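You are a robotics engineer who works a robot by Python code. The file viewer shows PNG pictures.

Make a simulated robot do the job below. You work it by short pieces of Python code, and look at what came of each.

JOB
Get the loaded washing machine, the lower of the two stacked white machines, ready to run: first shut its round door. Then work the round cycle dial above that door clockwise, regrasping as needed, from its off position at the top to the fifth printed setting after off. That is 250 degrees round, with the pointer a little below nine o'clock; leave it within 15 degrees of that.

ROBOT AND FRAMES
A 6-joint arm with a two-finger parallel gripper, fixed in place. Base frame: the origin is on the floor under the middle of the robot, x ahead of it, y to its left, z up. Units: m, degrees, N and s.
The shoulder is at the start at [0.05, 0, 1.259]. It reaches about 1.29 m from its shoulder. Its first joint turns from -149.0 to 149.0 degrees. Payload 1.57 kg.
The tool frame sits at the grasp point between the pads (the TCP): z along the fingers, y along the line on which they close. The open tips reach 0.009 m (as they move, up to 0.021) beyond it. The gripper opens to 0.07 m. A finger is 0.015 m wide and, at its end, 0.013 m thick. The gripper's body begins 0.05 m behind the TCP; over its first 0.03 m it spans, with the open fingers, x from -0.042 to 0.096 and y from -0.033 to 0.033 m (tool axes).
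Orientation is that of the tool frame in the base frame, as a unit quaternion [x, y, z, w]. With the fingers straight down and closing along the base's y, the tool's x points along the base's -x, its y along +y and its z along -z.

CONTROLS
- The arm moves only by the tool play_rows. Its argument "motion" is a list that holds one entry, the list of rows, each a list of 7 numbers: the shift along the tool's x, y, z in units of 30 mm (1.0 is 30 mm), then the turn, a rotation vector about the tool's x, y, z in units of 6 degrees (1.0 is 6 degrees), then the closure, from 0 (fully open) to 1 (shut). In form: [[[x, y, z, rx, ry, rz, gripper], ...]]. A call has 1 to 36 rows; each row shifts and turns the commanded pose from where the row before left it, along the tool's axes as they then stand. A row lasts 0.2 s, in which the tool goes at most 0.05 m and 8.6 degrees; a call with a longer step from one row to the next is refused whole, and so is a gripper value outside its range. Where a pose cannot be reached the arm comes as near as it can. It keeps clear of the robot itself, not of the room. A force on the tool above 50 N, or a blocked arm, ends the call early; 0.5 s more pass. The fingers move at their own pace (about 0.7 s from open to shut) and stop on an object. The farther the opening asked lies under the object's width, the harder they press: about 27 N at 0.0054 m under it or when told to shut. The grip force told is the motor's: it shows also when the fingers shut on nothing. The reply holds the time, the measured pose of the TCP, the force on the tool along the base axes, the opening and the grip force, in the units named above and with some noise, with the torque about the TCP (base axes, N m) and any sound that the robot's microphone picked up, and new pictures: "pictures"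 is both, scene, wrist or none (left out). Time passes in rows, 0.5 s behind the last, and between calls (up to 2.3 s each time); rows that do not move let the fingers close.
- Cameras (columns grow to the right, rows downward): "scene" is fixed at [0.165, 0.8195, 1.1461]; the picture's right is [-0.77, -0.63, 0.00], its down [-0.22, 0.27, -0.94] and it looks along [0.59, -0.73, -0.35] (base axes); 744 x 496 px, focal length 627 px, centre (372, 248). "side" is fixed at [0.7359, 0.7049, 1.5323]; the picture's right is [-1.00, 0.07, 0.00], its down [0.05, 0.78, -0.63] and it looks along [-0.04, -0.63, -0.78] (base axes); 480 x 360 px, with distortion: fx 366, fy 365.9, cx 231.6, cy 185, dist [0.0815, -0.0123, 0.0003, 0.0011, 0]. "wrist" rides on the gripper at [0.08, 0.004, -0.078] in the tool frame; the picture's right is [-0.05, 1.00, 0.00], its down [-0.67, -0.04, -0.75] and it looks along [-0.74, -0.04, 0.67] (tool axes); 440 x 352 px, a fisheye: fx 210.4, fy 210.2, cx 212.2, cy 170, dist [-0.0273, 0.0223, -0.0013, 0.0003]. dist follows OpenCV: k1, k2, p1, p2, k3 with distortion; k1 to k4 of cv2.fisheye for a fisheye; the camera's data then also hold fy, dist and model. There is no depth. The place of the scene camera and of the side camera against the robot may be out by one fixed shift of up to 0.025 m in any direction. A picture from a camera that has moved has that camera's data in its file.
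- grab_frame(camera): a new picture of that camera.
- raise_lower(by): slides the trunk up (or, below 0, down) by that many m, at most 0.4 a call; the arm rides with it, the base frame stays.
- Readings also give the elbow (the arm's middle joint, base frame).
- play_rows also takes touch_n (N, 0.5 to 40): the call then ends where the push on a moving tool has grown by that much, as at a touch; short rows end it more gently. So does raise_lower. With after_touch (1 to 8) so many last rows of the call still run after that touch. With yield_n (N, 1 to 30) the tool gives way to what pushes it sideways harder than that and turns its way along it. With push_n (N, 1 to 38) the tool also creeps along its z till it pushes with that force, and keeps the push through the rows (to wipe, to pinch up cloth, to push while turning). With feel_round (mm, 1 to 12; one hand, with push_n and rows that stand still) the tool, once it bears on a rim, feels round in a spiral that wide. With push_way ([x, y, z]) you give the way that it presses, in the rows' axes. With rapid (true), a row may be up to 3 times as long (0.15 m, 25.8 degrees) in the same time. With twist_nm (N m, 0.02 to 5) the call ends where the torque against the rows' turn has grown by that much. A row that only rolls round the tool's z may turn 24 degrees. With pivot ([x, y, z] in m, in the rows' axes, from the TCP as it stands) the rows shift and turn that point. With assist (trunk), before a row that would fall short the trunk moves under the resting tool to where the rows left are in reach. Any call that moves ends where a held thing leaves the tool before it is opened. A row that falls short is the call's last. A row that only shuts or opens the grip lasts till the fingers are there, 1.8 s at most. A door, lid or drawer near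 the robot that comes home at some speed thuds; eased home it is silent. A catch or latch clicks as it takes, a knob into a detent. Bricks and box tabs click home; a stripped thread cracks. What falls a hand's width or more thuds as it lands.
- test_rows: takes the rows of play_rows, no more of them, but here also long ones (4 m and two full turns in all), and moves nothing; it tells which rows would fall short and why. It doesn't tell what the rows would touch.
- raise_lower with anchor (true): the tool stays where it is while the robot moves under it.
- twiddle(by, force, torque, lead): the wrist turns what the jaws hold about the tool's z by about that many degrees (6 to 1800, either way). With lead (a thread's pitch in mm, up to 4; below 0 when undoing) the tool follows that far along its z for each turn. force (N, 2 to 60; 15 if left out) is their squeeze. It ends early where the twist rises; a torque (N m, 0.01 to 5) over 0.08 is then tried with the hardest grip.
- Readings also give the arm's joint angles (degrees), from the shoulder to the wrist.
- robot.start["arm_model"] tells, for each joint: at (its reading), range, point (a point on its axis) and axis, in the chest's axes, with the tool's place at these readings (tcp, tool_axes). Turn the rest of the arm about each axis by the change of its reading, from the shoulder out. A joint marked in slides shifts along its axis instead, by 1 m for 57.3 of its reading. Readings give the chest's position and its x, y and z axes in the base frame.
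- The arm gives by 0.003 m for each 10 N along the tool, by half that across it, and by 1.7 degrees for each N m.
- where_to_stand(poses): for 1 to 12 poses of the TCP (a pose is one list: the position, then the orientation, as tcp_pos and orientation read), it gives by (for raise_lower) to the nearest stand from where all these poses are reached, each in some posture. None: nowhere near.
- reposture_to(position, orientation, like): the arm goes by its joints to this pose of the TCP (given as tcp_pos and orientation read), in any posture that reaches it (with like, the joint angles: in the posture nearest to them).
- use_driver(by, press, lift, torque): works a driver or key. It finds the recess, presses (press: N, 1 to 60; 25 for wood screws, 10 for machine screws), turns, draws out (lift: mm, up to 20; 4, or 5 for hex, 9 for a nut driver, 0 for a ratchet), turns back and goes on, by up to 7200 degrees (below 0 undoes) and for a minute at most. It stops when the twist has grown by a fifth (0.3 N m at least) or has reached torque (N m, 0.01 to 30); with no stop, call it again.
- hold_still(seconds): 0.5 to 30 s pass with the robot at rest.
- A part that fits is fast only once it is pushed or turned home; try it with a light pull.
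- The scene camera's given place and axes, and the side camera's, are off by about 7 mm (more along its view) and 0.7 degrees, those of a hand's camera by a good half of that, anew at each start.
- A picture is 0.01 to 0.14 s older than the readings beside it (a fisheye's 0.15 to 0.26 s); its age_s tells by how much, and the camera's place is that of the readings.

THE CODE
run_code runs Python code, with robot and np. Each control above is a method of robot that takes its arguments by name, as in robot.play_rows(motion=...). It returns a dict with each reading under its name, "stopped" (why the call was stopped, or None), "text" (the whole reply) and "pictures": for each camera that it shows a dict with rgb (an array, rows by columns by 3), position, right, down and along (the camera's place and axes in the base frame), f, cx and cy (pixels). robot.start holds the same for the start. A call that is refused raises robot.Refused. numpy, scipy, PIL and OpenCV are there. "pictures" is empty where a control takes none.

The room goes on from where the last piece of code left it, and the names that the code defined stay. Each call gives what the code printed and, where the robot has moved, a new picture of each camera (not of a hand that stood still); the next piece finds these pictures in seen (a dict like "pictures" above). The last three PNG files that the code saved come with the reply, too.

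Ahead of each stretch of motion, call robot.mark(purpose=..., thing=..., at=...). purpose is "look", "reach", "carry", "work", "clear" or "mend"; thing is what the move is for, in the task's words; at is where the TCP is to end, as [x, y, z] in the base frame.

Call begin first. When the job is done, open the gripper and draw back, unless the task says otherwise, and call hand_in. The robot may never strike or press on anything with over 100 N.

Request:
begin()

```text
The code runs in /workdir/runs/start0.
time: 0.0
tcp_pos: [0.4431, 0.4829, 1.0723]
orientation: [0.0, 1.0, 0.001, 0.001]
contact_force: [-0.9, -0.5, -0.3]
torque: [-0.01, -0.01, 0.03]
gripper_width: 0.0698
finger_force: 0.1
joint angles: [-50.9, 0.0, 4.1, 4.1, 0.0, -89.9, 50.9]
elbow: [0.3795, 0.4067, 1.2572]
trunk travel left (down, up): [-0.754, 0.216]
chest position: [0.0001, -0.0002, 1.2597]
chest axes: [[1.0, 0.0, 0.0001], [0.0, 1.0, -0.0001], [-0.0001, 0.0001, 1.0]]
at 0 s; pictures: scene, wrist, side
```

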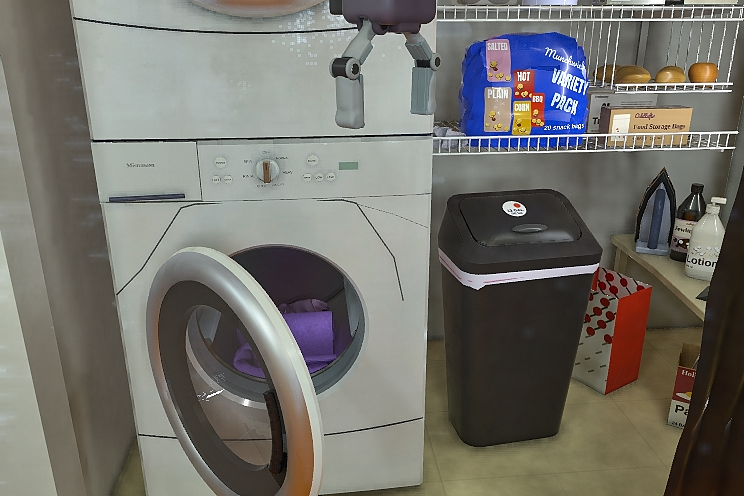

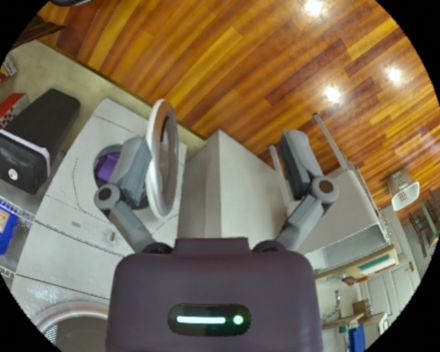

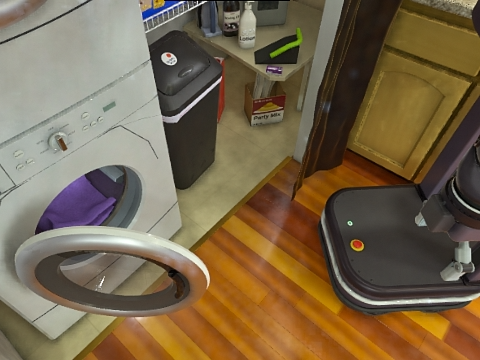

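```python
import json
from PIL import Image
s=robot.start
print({k:v for k,v in s.items() if k not in('pictures','text')})
for c,p in s['pictures'].items():
    print(c,{k:v for k,v in p.items() if k!='rgb'})
def up(p,name,box=None,k=3):
    im=Image.fromarray(np.asarray(p['rgb']).astype(np.uint8))
    if box: im=im.crop(box)
    im=im.resize((int(im.width*k),int(im.height*k)),Image.LANCZOS); im.save(name)
up(s['pictures']['scene'],'a.png',(80,110,450,496),3)
up(s['pictures']['side'],'b.png',(0,60,260,360),4)
up(s['pictures']['wrist'],'c.png',(0,60,260,352),4)
```

```text
{'stopped': None, 'time': 0.0, 'tcp_pos': [0.4431, 0.4829, 1.0723], 'orientation': [0.0, 1.0, 0.001, 0.001], 'contact_force': [-0.9, -0.5, -0.3], 'torque': [-0.01, -0.01, 0.03], 'gripper_width': 0.0698, 'finger_force': 0.1, 'joint angles': [-50.9, 0.0, 4.1, 4.1, 0.0, -89.9, 50.9], 'elbow': [0.3795, 0.4067, 1.2572], 'trunk travel left (down, up)': [-0.754, 0.216], 'chest position': [0.0001, -0.0002, 1.2597], 'chest axes': [[1.0, 0.0, 0.0001], [0.0, 1.0, -0.0001], [-0.0001, 0.0001, 1.0]], 'arm_model': {'at': [-50.85, 0.01, 4.08, 4.08, -0.04, -89.89, 50.88], 'range': [[-147.0, 147.0], [0.0, 0.0], [0.0, 18.0], [0.0, 18.0], [-164.0, 164.0], [-115.0, 115.0], [-172.0, 172.0]], 'point': [[0.0501, -0.0001, -0.1099], [0.0502, -0.0001, 0.0001], [0.3224, 0.3344, 0.0001], [0.3801, 0.4052, 0.0001], [0.3801, 0.4052, 0.0001], [0.4432, 0.4828, 0.0001], [0.4433, 0.4828, -0.0649]], 'axis': [[-0.0001, 0.0001, -1.0], [0.0, 0.0, 0.0], [0.6313, 0.7755, 0.0], [0.6313, 0.7755, 0.0], [0.6313, 0.7755, 0.0], [0.7755, -0.6313, 0.0006], [0.0016, 0.001, -1.0]], 'slides': [False, False, True, True, False, False, False], 'tcp': [0.4435, 0.4829, -0.186], 'tool_axes': [[-1.0, 0.0005, -0.0016], [0.0005, 1.0, 0.001], [0.0016, 0.001, -1.0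]]}}
scene {'position': array([0.165 , 0.8195, 1.1461]), 'right': array([-0.774 , -0.6332,  0.    ]), 'down': array([-0.2215,  0.2707, -0.9368]), 'along': array([ 0.5932, -0.7251, -0.3498]), 'f': 627.4, 'cx': 372.0, 'cy': 248.0, 'age_s': 0.061}
wrist {'position': array([0.3636, 0.4857, 1.1519]), 'right': array([ 5.420e-02,  9.986e-01, -1.000e-04]), 'down': array([ 0.6643, -0.036 ,  0.7466]), 'along': array([ 0.7455, -0.0405, -0.6652]), 'f': 210.4, 'cx': 212.2, 'cy': 170.0, 'fy': 210.2, 'dist': array([-0.0273,  0.0223, -0.0013,  0.0003]), 'model': 'fisheye', 'age_s': 0.209}
side {'position': array([0.7359, 0.7049, 1.5323]), 'right': array([-0.9976,  0.0687,  0.    ]), 'down': array([ 0.0535,  0.7767, -0.6276]), 'along': array([-0.0431, -0.6261, -0.7785]), 'f': 366.0, 'cx': 231.6, 'cy': 185.0, 'fy': 365.9, 'dist': array([ 0.0815, -0.0123,  0.0003,  0.0011,  0.    ]), 'model': 'radial', 'age_s': 0.095}
at 0 s; pictures: a.png, b.png, c.png
```

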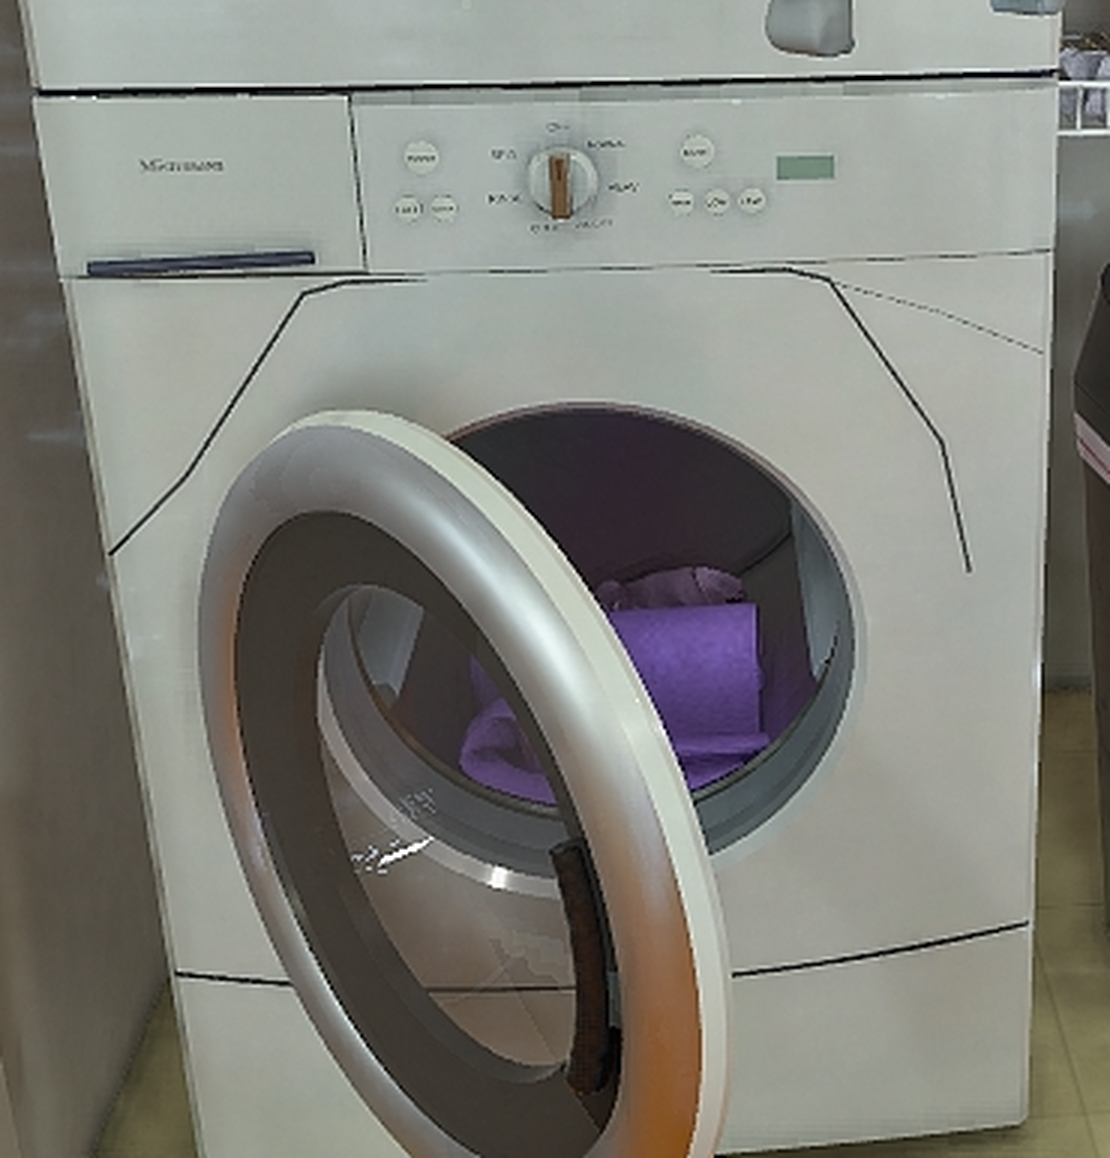

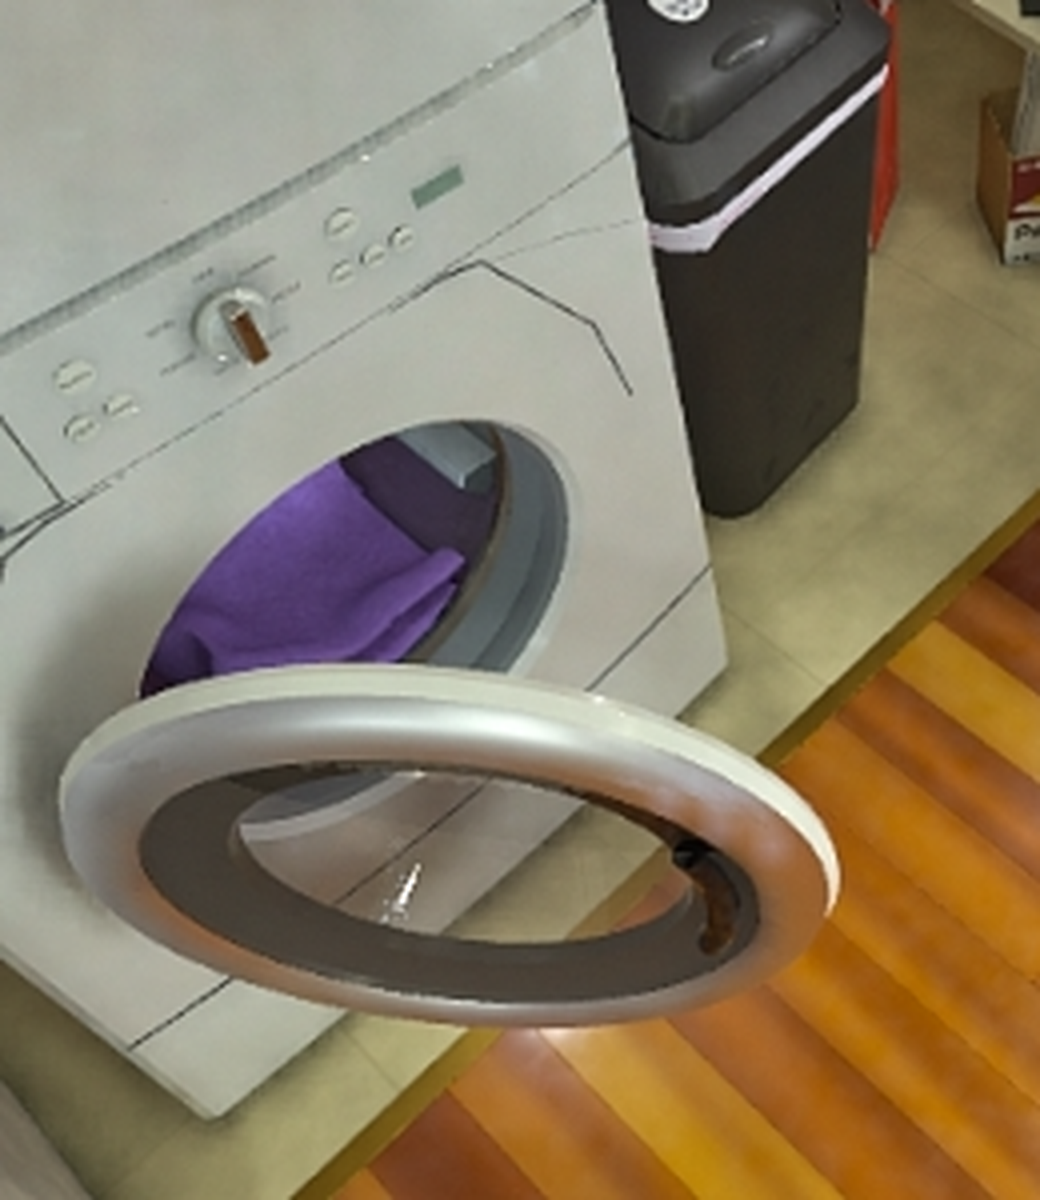

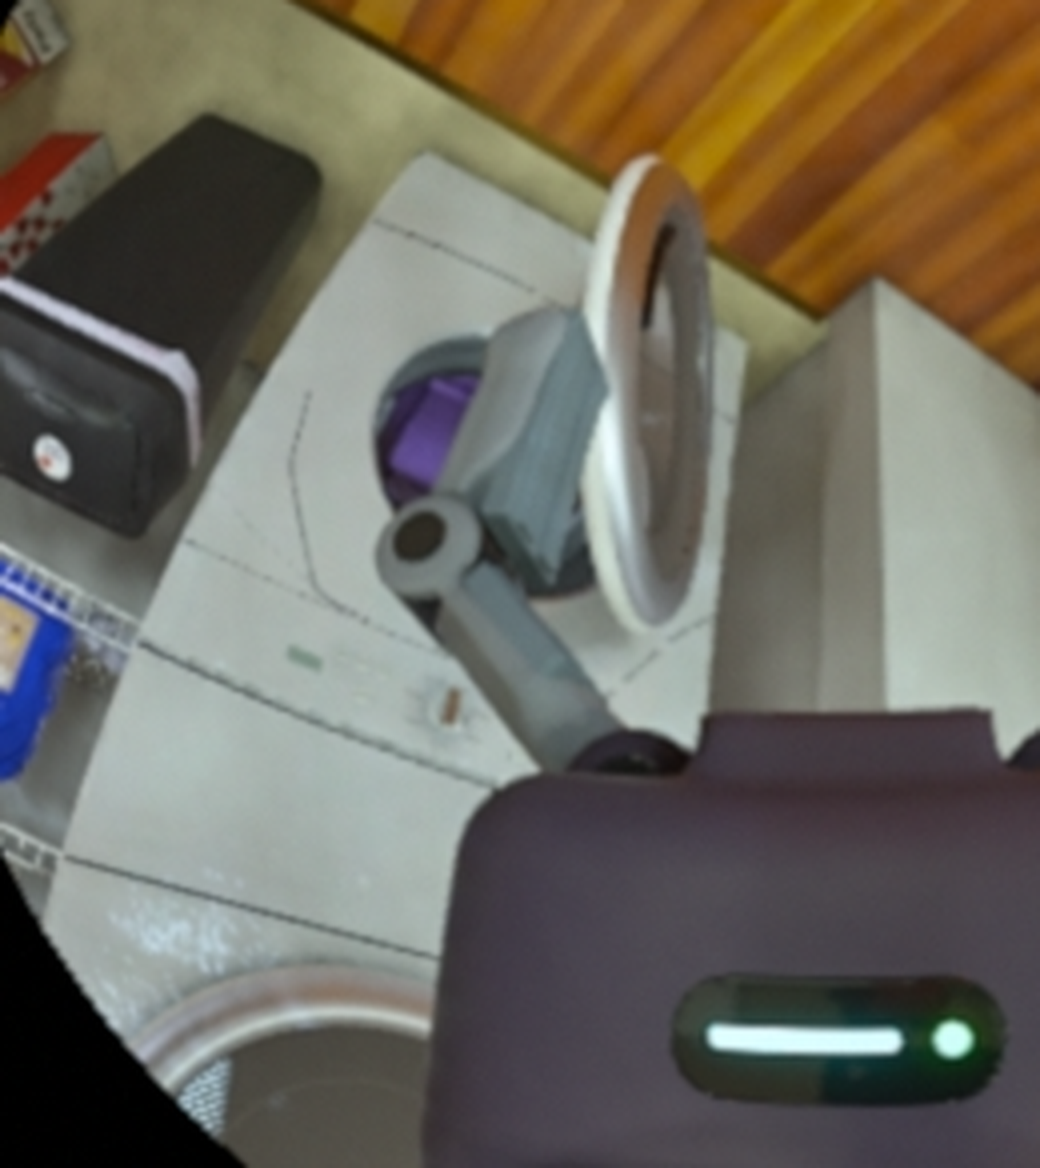

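```python
import cv2
from scipy.spatial.transform import Rotation as Rot
from scipy.optimize import least_squares
np.set_printoptions(precision=4,suppress=True)
def KD(p):
    return np.array([[p['f'],0,p['cx']],[0,p.get('fy',p['f']),p['cy']],[0,0,1.]]), p.get('dist')
def Rc(p): return np.array([p['right'],p['down'],p['along']],float)
def ray(p,uv):
    K,D=KD(p); u,v=uv
    if p.get('model')=='fisheye':
        x=(u-K[0,2])/K[0,0]; y=(v-K[1,2])/K[1,1]; td=np.hypot(x,y); t=td
        for _ in range(30):
            t=td/(1+D[0]*t**2+D[1]*t**4+D[2]*t**6+D[3]*t**8)
        d=np.array([x/td*np.sin(t),y/td*np.sin(t),np.cos(t)]) if td>1e-9 else np.array([0,0,1.])
    elif p.get('model')=='radial':
        n=cv2.undistortPoints(np.array([[[u,v]]],float),K,np.array(D))[0,0]; d=np.array([n[0],n[1],1])
    else: d=np.array([(u-K[0,2])/K[0,0],(v-K[1,2])/K[1,1],1])
    d=Rc(p).T@d
    return np.array(p['position'],float),d/np.linalg.norm(d)
def proj(p,X):
    K,D=KD(p); X=np.atleast_2d(X); c=(X-np.array(p['position']))@Rc(p).T
    if p.get('model')=='fisheye':
        r=np.hypot(c[:,0],c[:,1])+1e-12; t=np.arctan2(r,c[:,2]); td=t*(1+D[0]*t**2+D[1]*t**4+D[2]*t**6+D[3]*t**8)
        x=c[:,0]/r*td; y=c[:,1]/r*td
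    else:
        x=c[:,0]/c[:,2]; y=c[:,1]/c[:,2]
        if p.get('model')=='radial':
            r2=x*x+y*y; f=1+D[0]*r2+D[1]*r2**2+D[4]*r2**3
            x,y=x*f+2*D[2]*x*y+D[3]*(r2+2*x*x), y*f+D[2]*(r2+2*y*y)+2*D[3]*x*y
    return np.c_[K[0,0]*x+K[0,2],K[1,1]*y+K[1,2]]
def tri(obs):
    A=np.zeros((3,3));b=np.zeros(3)
    for p,uv in obs:
        o,d=ray(p,uv);M=np.eye(3)-np.outer(d,d);A+=M;b+=M@o
    X=np.linalg.solve(A,b)
    return X,[np.round(proj(p,X)[0]-uv,1) for p,uv in obs]
def onz(p,uv,z):
    o,d=ray(p,uv);return o+d*(z-o[2])/d[2]
P0=s['pictures'];SC,SD,W0=P0['scene'],P0['side'],P0['wrist']
a=lambda x,y:np.array([80+x/3-.5,110+y/3-.5]); b=lambda x,y:np.array([x/4-.5,60+y/4-.5]); c=b
pts={'dialbar':[(SC,a(561,187)),(SD,b(250,338)),(W0,c(451,706))],
'display':[(SC,a(805,167)),(SD,b(437,187)),(W0,c(305,657))],
'lineRend':[(SC,a(969,571)),(SD,b(632,394)),(W0,c(309,392))],
'lineRknee':[(SC,a(943,443)),(SD,b(596,325)),(W0,c(291,468))],
'lineRtop':[(SC,a(830,280)),(SD,b(483,262)),(W0,c(316,587))],
'kickR':[(SC,a(1029,923)),(SD,b(711,565)),(W0,c(374,221))],
'kickL':[(SC,a(176,973)),(SD,b(130,1048)),(W0,c(735,421))],
'botR':[(SC,a(1027,1120)),(SD,b(728,665)),(W0,c(427,151))],
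'panelR':[(SC,a(1052,250)),(SD,b(631,141)),(W0,c(186,541))],
'start':[(SC,a(696,151)),(SD,b(342,224))],
'power':[(SC,a(421,158)),(SD,b(73,377))],
'drawer':[(SC,a(366,271)),(SD,b(64,503))],
'handletop':[(SC,a(567,848)),(SD,b(685,853))],
'handlebot':[(SC,a(585,1088)),(SD,b(712,950))],
}
T={}
for k,o in pts.items():
    T[k],r=tri(o);print(k,T[k],r)
print(onz(SC,a(1027,1120),0),onz(SD,b(728,665),0),onz(W0,c(427,151),0))
print(onz(SD,b(215,1118),0),onz(W0,c(746,345),0), 'wall corner',onz(W0,c(877,278),0),onz(W0,c(825,322),0),onz(W0,c(1040,390),0))
```

```text
dialbar [ 1.1255 -0.0033  0.8421] [array([-4.2,  1.9]), array([1., 4.]), array([-3.6,  1.7])]
display [ 1.0281 -0.1447  0.8449] [array([-3.2,  1.8]), array([0.1, 4.1]), array([-3.6,  1.6])]
lineRend [ 0.9463 -0.2374  0.5245] [array([-2.5,  1.6]), array([0.3, 3.3]), array([-3.2,  1.4])]
lineRknee [ 0.9592 -0.2172  0.6346] [array([-3.2,  0.9]), array([0.1, 3.4]), array([-3.3,  0.9])]
lineRtop [ 1.0166 -0.156   0.7628] [array([-3.5,  1.6]), array([0.2, 4.1]), array([-3.8,  1.5])]
kickR [ 0.9094 -0.2772  0.197 ] [array([-3.2,  1.7]), array([0.8, 3.1]), array([-3.2,  1.3])]
kickL [1.3928 0.2134 0.1975] [array([-3.2,  3.5]), array([2.6, 4. ]), array([-2.9,  2.4])]
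botR [ 0.9082 -0.2758 -0.008 ] [array([-4.6,  2.5]), array([1.5, 2.8]), array([-3.4,  1.4])]
panelR [ 0.9112 -0.2803  0.7772] [array([-3.7,  1.4]), array([-0.3,  3.5]), array([-3.7,  1. ])]
start [ 1.0831 -0.1049  0.8603] [array([ 0.7, -0.5]), array([-0.3,  0.6])]
power [1.2206 0.0272 0.8578] [array([ 0.2, -0.1]), array([-0.1,  0.1])]
drawer [1.2512 0.0603 0.7782] [array([-0.2,  0.1]), array([ 0.1, -0.1])]
handletop [0.8794 0.2234 0.5436] [array([ 0.3, -0.2]), array([-0.1,  0.2])]
handlebot [0.8777 0.2258 0.3772] [array([-0.7,  0.4]), array([ 0.2, -0.5])]
[ 0.8994 -0.2835  0.    ] [ 0.915  -0.2872  0.    ] [ 0.8987 -0.2407  0.    ]
[1.4043 0.1999 0.    ] [1.3762 0.2377 0.    ] wall corner [1.2362 0.4831 0.    ] [1.3302 0.387  0.    ] [1.5215 0.7942 0.    ]
at 0 s; pictures: none, as the robot has not moved
```

```python
def avg(cam,n=6):
    fs=[robot.grab_frame(camera=cam) for _ in range(n)]
    ps=[f['pictures'][cam] for f in fs]
    q=dict(ps[-1]); q['rgb']=np.mean([p['rgb'].astype(float) for p in ps],0).round().astype(np.uint8); return q
SCa=avg('scene');SDa=avg('side');W0a=avg('wrist')
up(SCa,'a.png',(225,135,315,205),12)
up(SDa,'b.png',(25,115,95,175),14)
up(SCa,'c.png',(310,0,460,140),7)
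```

```text
at 0 s; pictures: a.png, b.png, c.png
```

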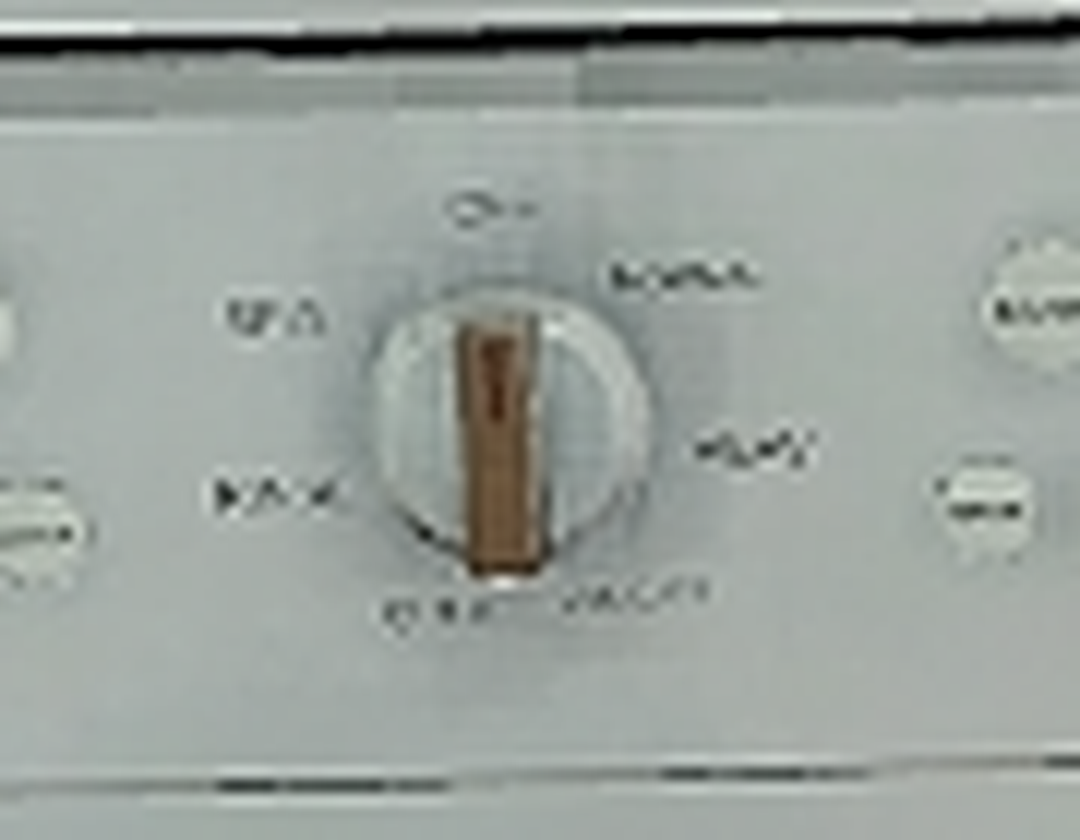

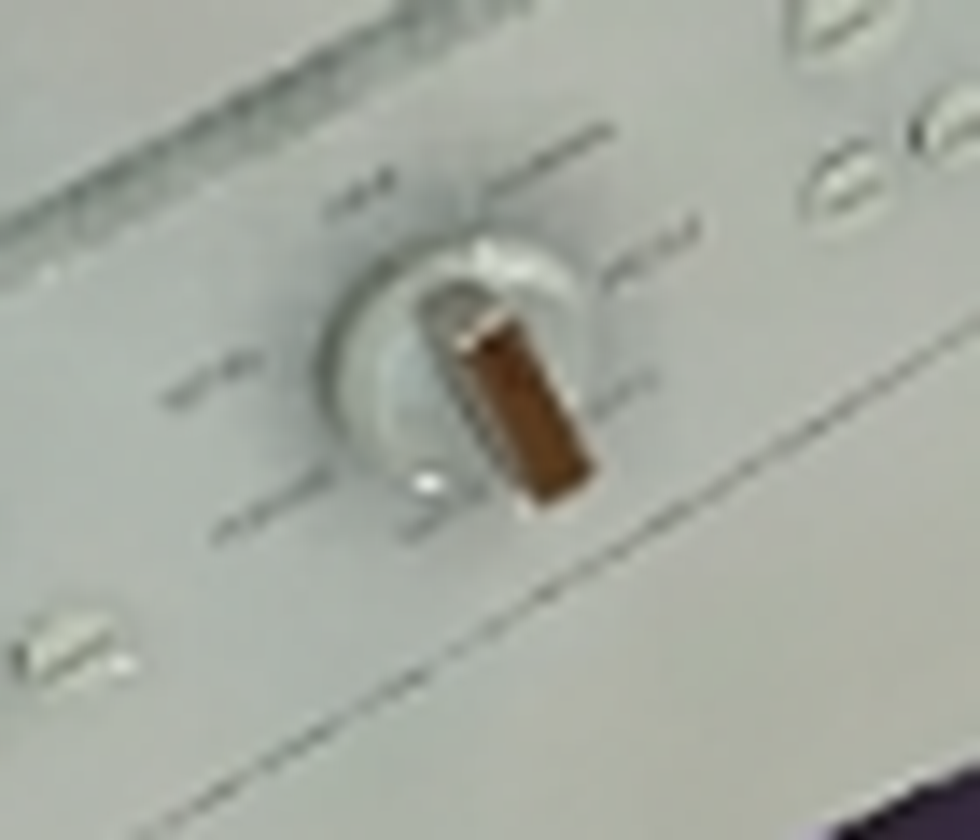

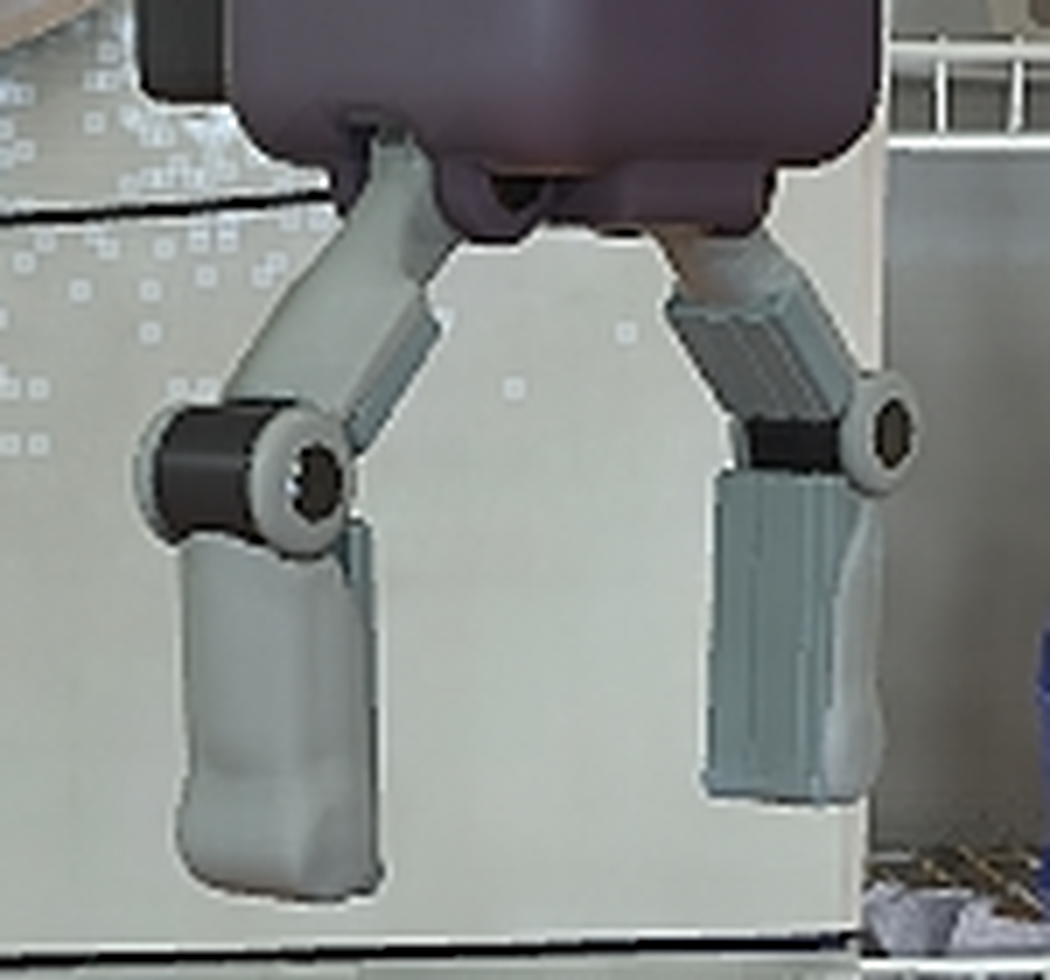

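```python
tcp0=np.array(s['tcp_pos']);R0=Rot.from_quat(s['orientation']).as_matrix()
cc=lambda x,y:np.array([310+x/7-.5,y/7-.5])
known=[(SC,tcp0+R0@[-.0075,-.035,.009],cc(705,793)),(SC,tcp0+R0@[.0075,-.035,.009],cc(822,805)),(SC,tcp0+R0@[.0075,.035,.009],cc(382,885))]
for p,X,uv in known: print(proj(p,X),uv)
a2=lambda x,y:np.array([225+x/12-.5,135+y/12-.5]); b2=lambda x,y:np.array([25+x/14-.5,115+y/14-.5])
pts['dialbar']=[(SC,a2(503,447)),(SD,b2(532,410)),(W0,c(451,706))]
pts['OFF']=[(SC,a2(492,208)),(SD,b2(362,194))]
pts['NORMAL']=[(SC,a2(686,276)),(SD,b2(548,161))]
pts['HEAVY']=[(SC,a2(757,452)),(SD,b2(652,257))]
pts['RINSE']=[(SC,a2(282,495)),(SD,b2(272,506))]
pts['SPIN']=[(SC,a2(276,318)),(SD,b2(212,381))]
pts['bartop']=[(SC,a2(498,325)),(SD,b2(490,335))]
pts['barbot']=[(SC,a2(508,570)),(SD,b2(570,485))]
def adj(p,dp,dr):
    q=dict(p);Rm=Rot.from_rotvec(dr).as_matrix()
    q['position']=np.array(p['position'])+dp
    for k in('right','down','along'):q[k]=Rm@np.array(p[k])
    return q
names=list(pts)
def cams(x): return {id(SC):adj(SC,x[0:3]+x[3:6],x[6:9]),id(SD):adj(SD,x[0:3]+x[9:12],x[12:15]),id(W0):adj(W0,x[15:18],x[18:21])}
def res(x):
    C=cams(x);r=[x[0:3]/.012,x[3:6]/.005,x[6:9]/.008,x[9:12]/.005,x[12:15]/.008,x[15:18]/.003,x[18:21]/.005]
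    X=x[21:].reshape(-1,3)
    for k,Xi in zip(names,X):
        for p,uv in pts[k]: r.append((proj(C[id(p)],Xi)[0]-uv)/.6)
    for p,Xi,uv in known: r.append((proj(C[id(p)],Xi)[0]-uv)/1.5)
    r.append([(X[names.index('kickR'),2]-X[names.index('kickL'),2])/.002])
    return np.concatenate(r)
x0=np.r_[np.zeros(21),np.concatenate([tri(pts[k])[0] for k in names])]
sol=least_squares(res,x0,loss='soft_l1');x=sol.x
print(x[:21].reshape(-1,3),sol.cost)
C=cams(x);SCc,SDc,W0c=C[id(SC)],C[id(SD)],C[id(W0)]
T=dict(zip(names,x[21:].reshape(-1,3)))
for k in names: print(k,T[k],[np.round(proj(C[id(p)],T[k])[0]-uv,1) for p,uv in pts[k]])
```

```text
[[391.066  132.3578]] [410.2143 112.7857]
[[407.3061 134.6988]] [426.9286 114.5   ]
[[343.5676 149.5216]] [364.0714 125.9286]
[[ 0.0044  0.0107 -0.0154]
 [-0.0001  0.0021  0.0004]
 [-0.0022 -0.002   0.0056]
 [ 0.0009 -0.0006 -0.0022]
 [ 0.0066  0.0112  0.0019]
 [ 0.0005  0.     -0.0012]
 [-0.0016 -0.0031 -0.0009]] 12.460767880044582
dialbar [1.116  0.0196 0.8386] [array([-0. ,  0.1]), array([ 0.1, -0.2]), array([ 0.2, -0. ])]
display [ 1.0204 -0.1185  0.8418] [array([0.2, 0. ]), array([-0.,  0.]), array([0.3, 0.2])]
lineRend [ 0.9387 -0.2071  0.5286] [array([ 0.4, -0.2]), array([-0.2,  0.4]), array([0.4, 0. ])]
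lineRknee [ 0.9521 -0.1895  0.6345] [array([ 0.2, -0.3]), array([-0.2,  0.2]), array([ 0.3, -0.7])]
lineRtop [ 1.0093 -0.1305  0.7606] [array([ 0.1, -0.1]), array([-0.1,  0.2]), array([-0.1, -0.1])]
kickR [ 0.9008 -0.2453  0.21  ] [array([-0., -0.]), array([0. , 0.2]), array([-0.3,  0.1])]
kickL [1.3769 0.2343 0.21  ] [array([0.1, 0.1]), array([0. , 0.1]), array([-0.1,  1.5])]
botR [ 0.8985 -0.2464  0.0105] [array([-0.5,  0.3]), array([ 0.6, -0.6]), array([-1.1,  0.3])]
panelR [ 0.9046 -0.2514  0.7752] [array([-0.2, -0.1]), array([-0., -0.]), array([-0.2, -0.5])]
start [ 1.0712 -0.0644  0.8554] [array([ 0.3, -0.2]), array([-0.2,  0.4])]
power [1.2032 0.0654 0.8538] [array([ 0., -0.]), array([-0. ,  0.1])]
drawer [1.2321 0.098  0.7765] [array([-0.1,  0.1]), array([ 0.1, -0.2])]
handletop [0.8715 0.2528 0.5452] [array([ 0.2, -0.1]), array([-0.2,  0.5])]
handlebot [0.8676 0.2557 0.3854] [array([-0.3,  0.1]), array([ 0.2, -0.6])]
OFF [1.1369 0.0007 0.8733] [array([ 0.1, -0. ]), array([-0. ,  0.1])]
NORMAL [ 1.1139 -0.021   0.8611] [array([-0.1,  0. ]), array([ 0. , -0.1])]
HEAVY [ 1.1073 -0.029   0.8301] [array([-0.1,  0.1]), array([ 0.1, -0.2])]
RINSE [1.1638 0.0283 0.8247] [array([-0.1,  0. ]), array([ 0. , -0.1])]
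SPIN [1.1623 0.0279 0.8555] [array([-0.,  0.]), array([ 0., -0.])]
bartop [1.1156 0.0203 0.8591] [array([-0.3,  0.2]), array([ 0.2, -0.5])]
barbot [1.1169 0.019  0.8176] [array([ 0.1, -0.1]), array([-0.1,  0.1])]
at 0 s; pictures: none, as the robot has not moved
```

```python
from PIL import ImageDraw
ringA={'sc':[(237,650),(245,580),(280,530),(340,511),(400,530),(460,590),(520,690),(570,800),(605,920),(620,1030),(612,1130),(260,800),(300,920),(350,1030),(420,1130)],
'sd':[(140,850),(170,795),(240,770),(340,760),(450,763),(560,783),(660,820),(735,865),(760,915),(730,965),(650,995),(540,1003),(420,990),(300,955),(200,912)]}
ringB={'sc':[(300,428),(360,428),(440,465),(520,550),(590,660),(650,800),(690,950),(703,1080)],
'sd':[(70,790),(130,735),(230,705),(380,697),(520,712),(650,748),(760,810),(825,890)]}
ringC={'sc':[(340,410),(400,420),(480,465),(560,555),(630,670),(690,810),(725,950),(733,1050)],
'sd':[(130,708),(230,676),(380,664),(520,679),(650,714),(760,770),(825,840)]}
th=np.linspace(0,2*np.pi,721)
def circ(cn,yaw,r,off=0):
    n=np.array([np.cos(yaw),np.sin(yaw),0]);u=np.array([-n[1],n[0],0])
    return cn+off*n+r*(np.outer(np.cos(th),u)+np.outer(np.sin(th),[0,0,1]))
def dist(p,X,uvs):
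    U=proj(p,X);out=[]
    for q in uvs:
        i=np.argmin(np.linalg.norm(U[:-1]-q,axis=1));t=U[i+1]-U[i];t/=np.linalg.norm(t);d=q-U[i];out.append(t[0]*d[1]-t[1]*d[0])
    return out
def rs(x):
    r=[]
    for ring,rad,off in((ringA,x[4],0),(ringB,x[5],x[6]),(ringC,x[7],x[8])):
        X=circ(x[:3],x[3],rad,off)
        r+=dist(SCc,X,[a(*q) for q in ring['sc']])+dist(SDc,X,[b(*q) for q in ring['sd']])
    return np.array(r)
so=least_squares(rs,[1.05,.22,.46,np.pi/2,.2,.25,-.02,.25,-.04],loss='soft_l1');xd=so.x
print(xd,np.degrees(xd[3]),np.abs(so.fun).max(),so.fun.std())
# drum opening
ringO={'sc':[(460,437),(520,410),(600,401),(680,415),(760,455),(825,520),(860,600),(862,680),(830,760),(780,820),(720,865)],
'sd':[(142,690),(175,610),(250,520),(340,455),(420,425),(480,419),(540,440),(575,500),(572,580),(535,660)]}
def ro(x):
    X=circ(x[:3],np.radians(135.2),x[3])
    return np.array(dist(SCc,X,[a(*q) for q in ringO['sc']])+dist(SDc,X,[b(*q) for q in ringO['sd']]))
so2=least_squares(ro,[1.13,0,.47,.18],loss='soft_l1');xo=so2.x;print(xo,so2.fun.std())
def overlay(p,rgb,name,curves,box,k):
    im=Image.fromarray(rgb).crop(box);im=im.resize((im.width*k,im.height*k),Image.LANCZOS);d=ImageDraw.Draw(im)
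    for X,col in curves:
        U=(proj(p,X)+.5-np.array(box[:2]))*k
        if len(U)==1: d.ellipse([U[0,0]-3,U[0,1]-3,U[0,0]+3,U[0,1]+3],outline=col)
        else: d.line([tuple(u) for u in U],fill=col)
    im.save(name)
cv=[(circ(xd[:3],xd[3],xd[4]),'red'),(circ(xd[:3],xd[3],xd[5],xd[6]),'lime'),(circ(xd[:3],xd[3],xd[7],xd[8]),'blue'),(circ(xo[:3],np.radians(135.2),xo[3]),'yellow')]
overlay(SCc,SCa['rgb'],'a.png',cv,(80,110,450,496),3);overlay(SDc,SDa['rgb'],'b.png',cv,(0,60,260,360),4);overlay(W0c,W0a['rgb'],'c.png',cv,(60,60,230,260),6)
```

```text
[ 1.0403  0.2409  0.4697  1.4674  0.2183  0.2691 -0.0146  0.2728 -0.0331] 84.0786658064128 4.270316379925724 1.2199900057109305
[ 1.1375 -0.0037  0.4703  0.204 ] 0.6564689344597562
at 0 s; pictures: a.png, b.png, c.png
```

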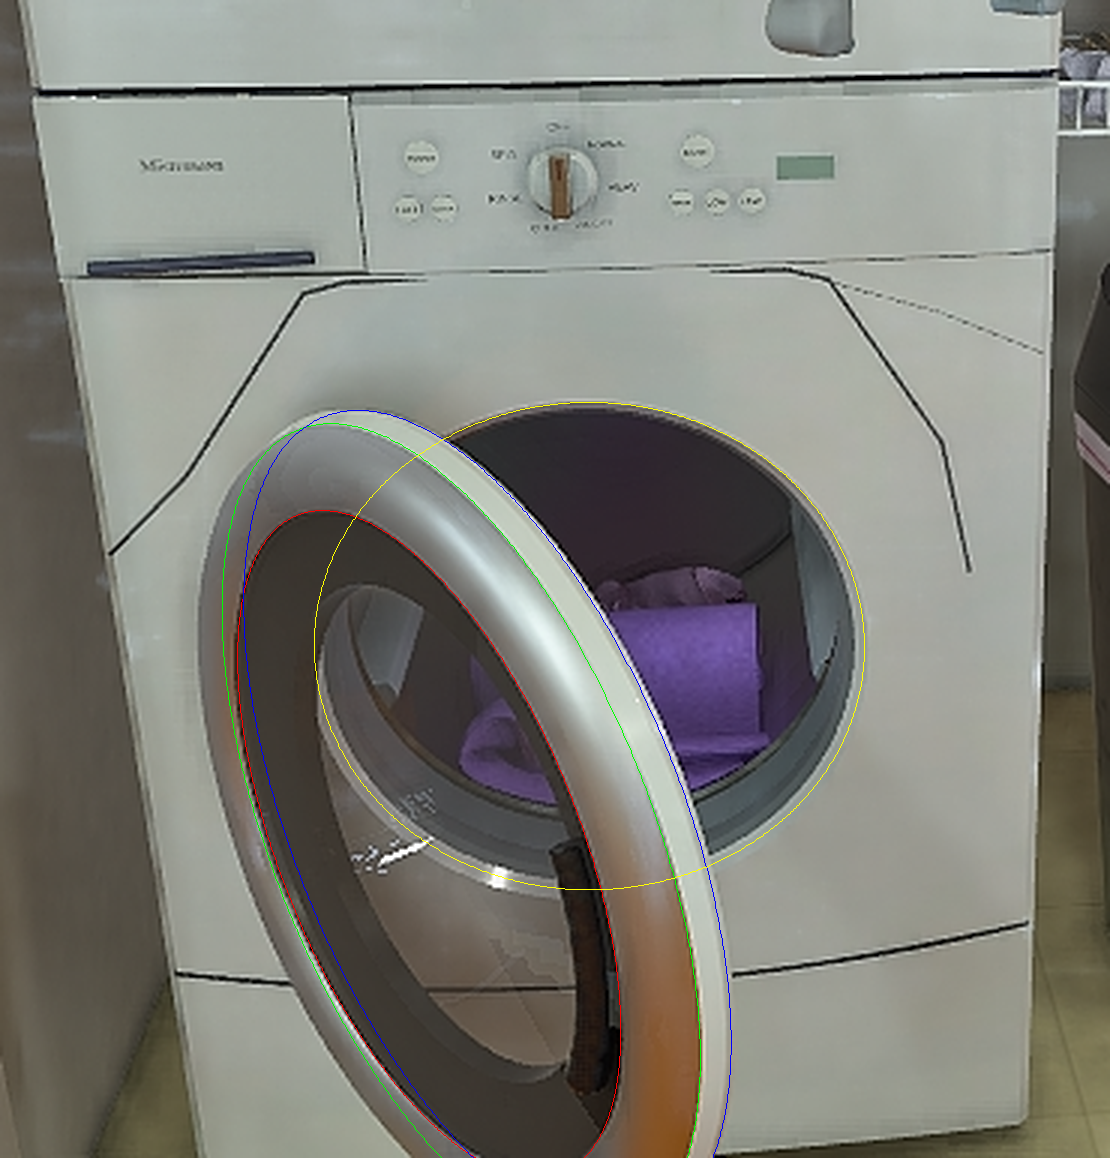

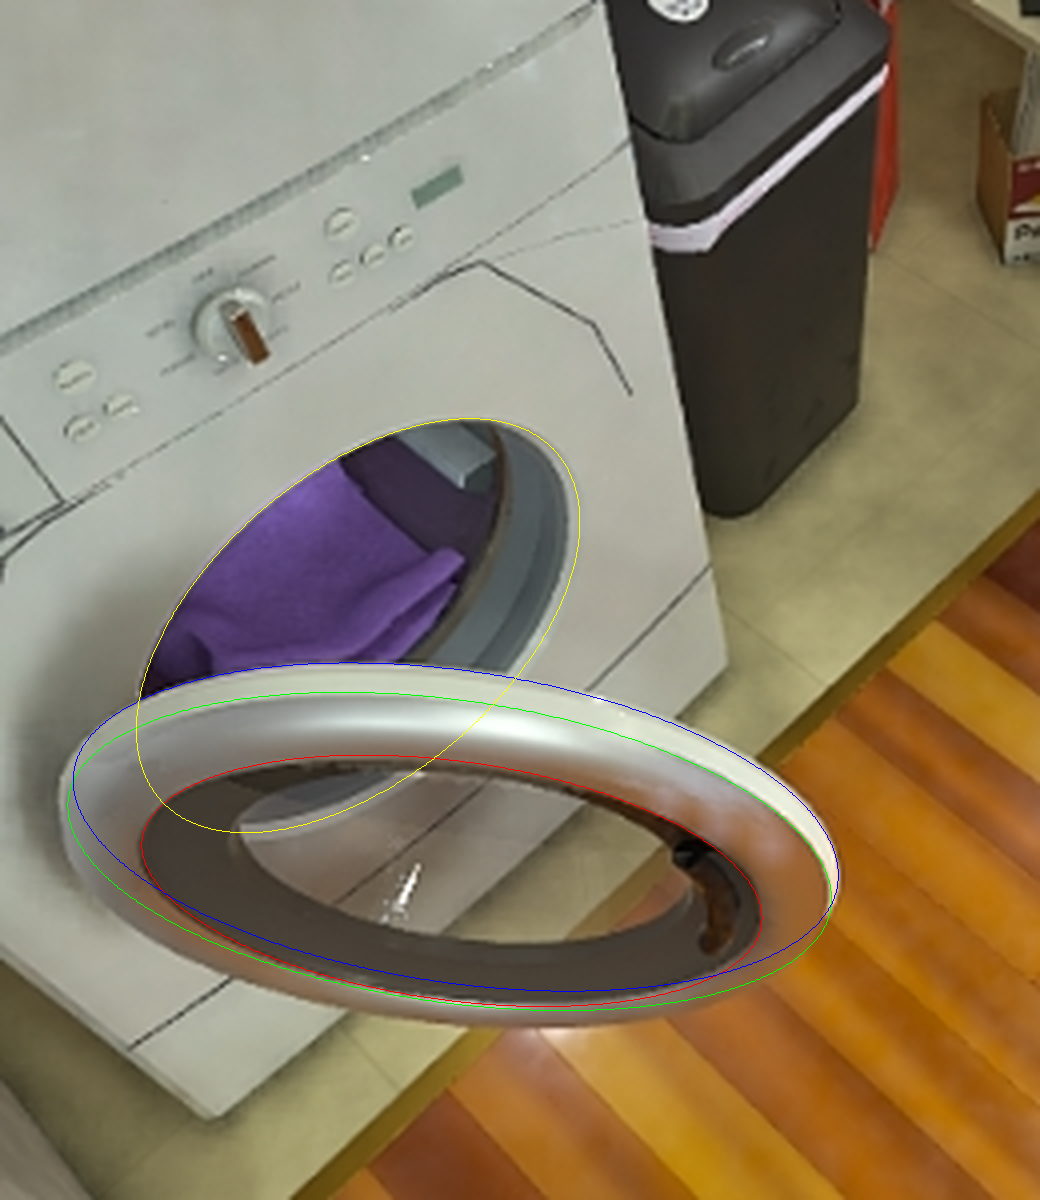

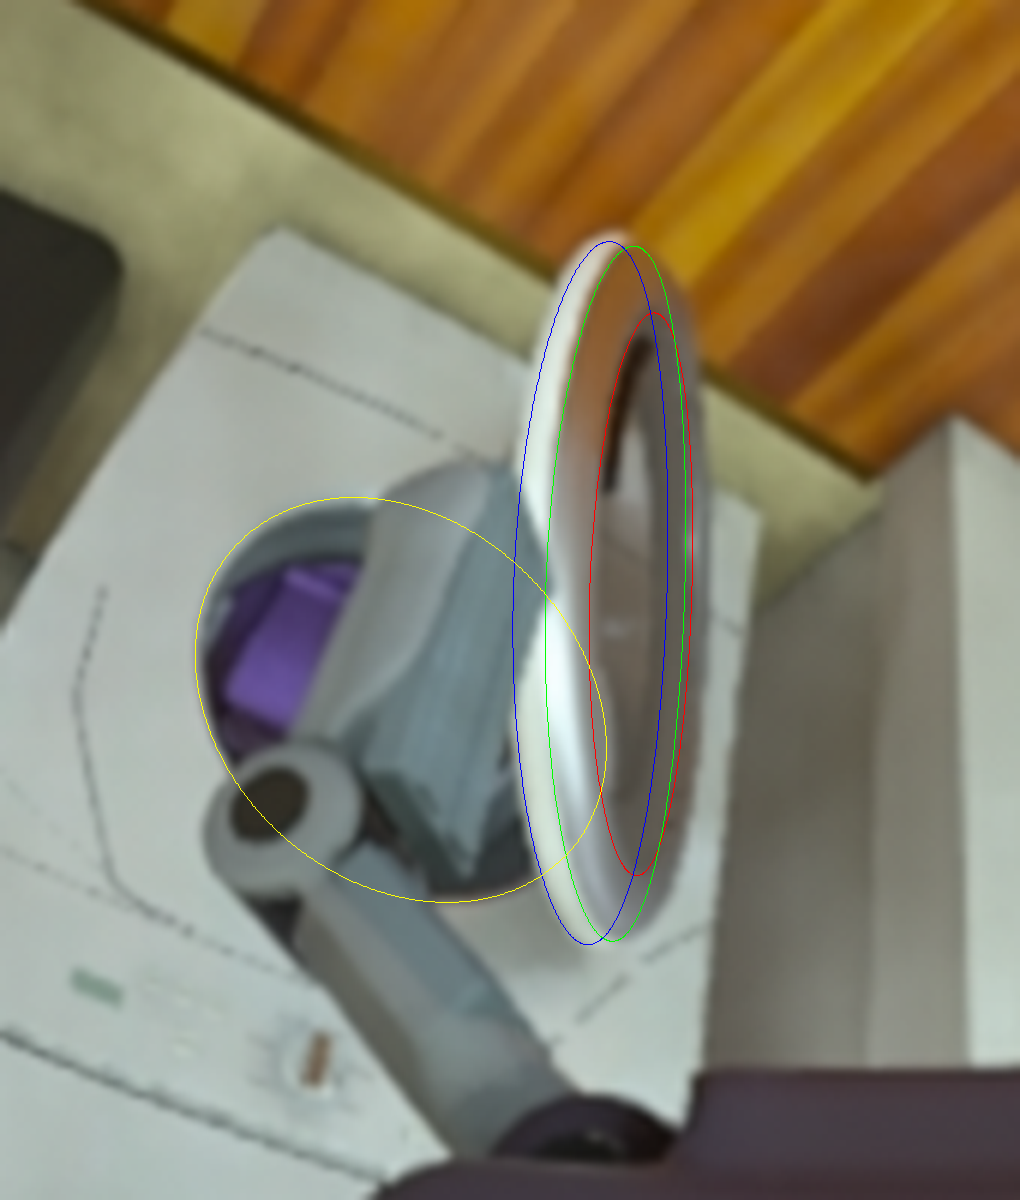

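```python
Z=np.array([0,0,1.])
def rv(ax,deg): return Rot.from_rotvec(np.array(ax,float)/np.linalg.norm(ax)*np.radians(deg)).as_matrix()
L=0.186
def fk(q):  # boom yaw, wrist radius, wrist z, j4, j5, j6
    yaw,rad,z,j4,j5,j6=q
    R=rv(Z,yaw)@rv([1,0,0],j4)@rv([0,-1,0],j5)@rv([1,0,0],j6)@np.array([[0,0,1],[0,1,0],[-1,0,0.]])
    w=np.array([.05+rad*np.cos(np.radians(yaw)),rad*np.sin(np.radians(yaw)),z])
    return w+L*R[:,2],R
def ik(p,R,q0):
    def r(q):
        pp,RR=fk(q);return np.r_[(pp-p)*100,Rot.from_matrix(RR.T@R).as_rotvec()*30]
    return least_squares(r,q0,x_scale=[1,.01,.01,1,1,1]).x
q0=ik(tcp0,R0,[50.9,.623,1.259,0,-89.9,50.9]);print(q0)
def toolR(yaw,pitch=0,roll=0):
    z=np.array([np.cos(np.radians(yaw))*np.cos(np.radians(pitch)),np.sin(np.radians(yaw))*np.cos(np.radians(pitch)),-np.sin(np.radians(pitch))])
    xx=Z-z*z[2];xx/=np.linalg.norm(xx)
    return np.c_[xx,np.cross(z,xx),z]@rv(Z,roll)
def mkrows(p,R,poses,grips):
    rows=[]
    if np.isscalar(grips): grips=[grips]*len(poses)
    for (pp,RR),g in zip(poses,grips):
        rows.append([*map(float,R.T@(pp-p)/.03),*map(float,np.degrees(Rot.from_matrix(R.T@RR).as_rotvec())/6),float(g)]);p,R=pp,RR
    return rows
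def pose(r): return np.array(r['tcp_pos']),Rot.from_quat(r['orientation']).as_matrix()
def mx(rows):
    A=np.array(rows);return len(rows),np.linalg.norm(A[:,:3],axis=1).max()*.03,np.linalg.norm(A[:,3:6],axis=1).max()*6
yawN=135.2;N=np.array([np.cos(np.radians(yawN)),np.sin(np.radians(yawN)),0]);U=np.array([N[1],-N[0],0])  # U to the hinge side
Co=xo[:3].copy();open_deg=yawN-np.degrees(xd[3]);print(open_deg)
Ccl=Co+N*(0.033+0.004)
Rm=rv(Z,-open_deg)
H=np.linalg.solve((np.eye(3)-Rm)[:2,:2],(xd[:3]-Rm@Ccl)[:2]);H=np.r_[H,0];print('hinge',H,(H-Co)@U,(H-Co)@N)
phi=np.radians(25)
Kc=Ccl+N*0.008+0.24*(-np.cos(phi)*U+np.sin(phi)*Z)
def doorpose(ang):
    K=H+rv(Z,-ang)@(Kc-H);R=toolR(yawN-180-0.45*ang,0)
    return K-0.021*R[:,2],R
q=np.array([30,.8,.57,-90,-90,-90])
for ang in(60,51,40,20,0):
    q=ik(*doorpose(ang),q);print(ang,doorpose(ang)[0],q)
Dbar=T['dialbar'];print(ik(Dbar,toolR(yawN-180),q))
q1=ik(*doorpose(60),[30,.8,.57,-90,-90,-90])
ps=[fk(q0+(q1-q0)*t) for t in np.linspace(0,1,31)[1:]]
rows=mkrows(tcp0,R0,ps,1);print(mx(rows))
print(robot.test_rows(motion=[rows])['text'])
```

```text
[ 50.858    0.6221   1.2583  -0.0165 -89.8388  50.858 ]
51.12133419358719
hinge [1.3043 0.2058 0.    ] 0.26613757855757525 0.02933329168982045
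60 [0.8341 0.3645 0.5717] [  36.7007    0.9055    0.5717  -90.     -108.5007  -90.    ]
51 [0.8167 0.2897 0.5717] [  33.5577    0.8355    0.5717  -90.     -101.3077  -90.    ]
40 [0.8116 0.1963 0.5717] [ 28.1295   0.7672   0.5717 -90.     -90.9295 -90.    ]
20 [0.8476 0.031  0.5717] [ 14.7536   0.7112   0.5717 -90.     -68.5536 -90.    ]
0 [ 0.9374 -0.1115  0.5717] [  1.4808   0.7557   0.5717 -90.     -46.2808 -90.    ]
[  9.1624   0.9461   0.8386 -90.     -53.9624 -90.    ]
(30, np.float64(0.02807367256685349), np.float64(5.211327563769147))
would fall short: row 1, 2, 3, 4, 5, 6, 7, 8, 9, 10, 11, 12, 13, 14, 15, 16, 17, 18, 19, 20, 21, 22, 23, 24, 25, 26, 27, 28, 29, 30 (row 1: the arm can't take that pose from this posture; short by 0.027 m and 5.0 degrees; no clear posture reaches the last pose from here; with assist the robot looks for a place from which the rows are in reach)
at 0 s; pictures: scene, wrist, side
```

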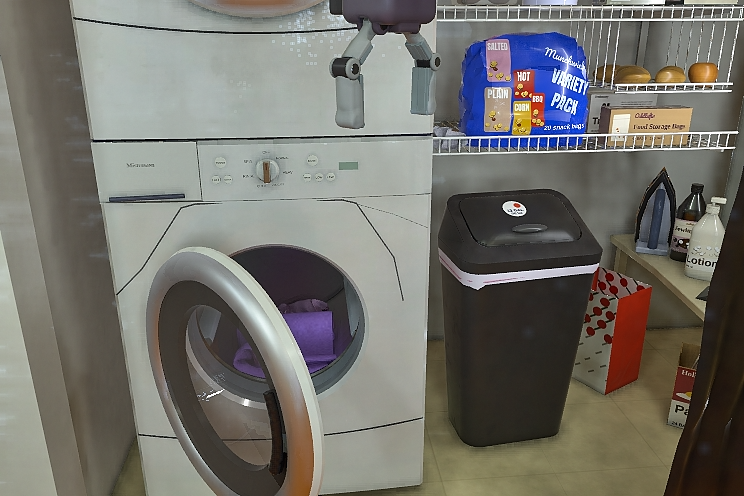

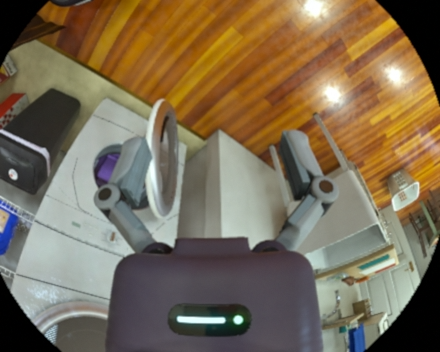

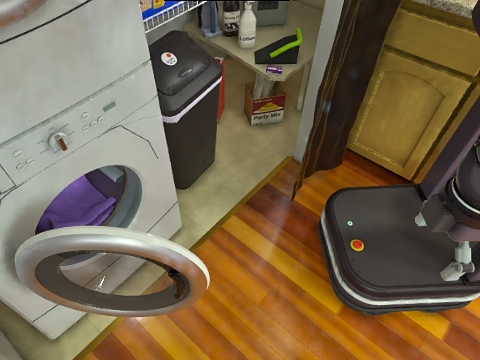

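```python
def doorpose(ang):
    K=H+rv(Z,-ang)@(Kc-H);R=toolR(yawN-180-0.38*ang,0)
    return K-0.021*R[:,2],R
q1=ik(*doorpose(59),[30,.8,.57,-90,-90,-90]);print(q1)
q1h=q1.copy();q1h[2]=q0[2]
def ease(n,a=.2):
    t=(np.arange(n)+.5)/n;v=np.minimum(1,np.minimum(t,1-t)/a+.1);return np.cumsum(v)/v.sum()
ps=[fk(q0+(q1h-q0)*t) for t in ease(23)]
rows1=mkrows(tcp0,R0,ps,np.clip(np.arange(1,24)/10,0,1));print(mx(rows1))
print(robot.test_rows(motion=[rows1])['text'])
dz=q0[2]-q1[2]
ps2=[(doorpose(g)[0]+Z*dz,doorpose(g)[1]) for g in np.linspace(54,-3,12)]
print(robot.test_rows(motion=[rows1+mkrows(*ps[-1],ps2,1)])['text'])
print(robot.where_to_stand(poses=[[*map(float,doorpose(g)[0]),*map(float,Rot.from_matrix(doorpose(g)[1]).as_quat())] for g in(59,30,0)])['text'])
print(dz)
```

```text
[  36.6695    0.8829    0.5717  -90.     -103.8895  -90.    ]
(23, np.float64(0.025697514102838066), np.float64(7.990083461007643))
every row is in reach
would fall short: row 34 (row 34: the arm can't take that pose from this posture; short by 0.021 m and 1.0 degrees; another posture of the arm reaches the last pose; with assist the robot looks for a place from which the rows are in reach)
by: None
0.6866060610988689
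at 0 s; pictures: scene, wrist, side
```

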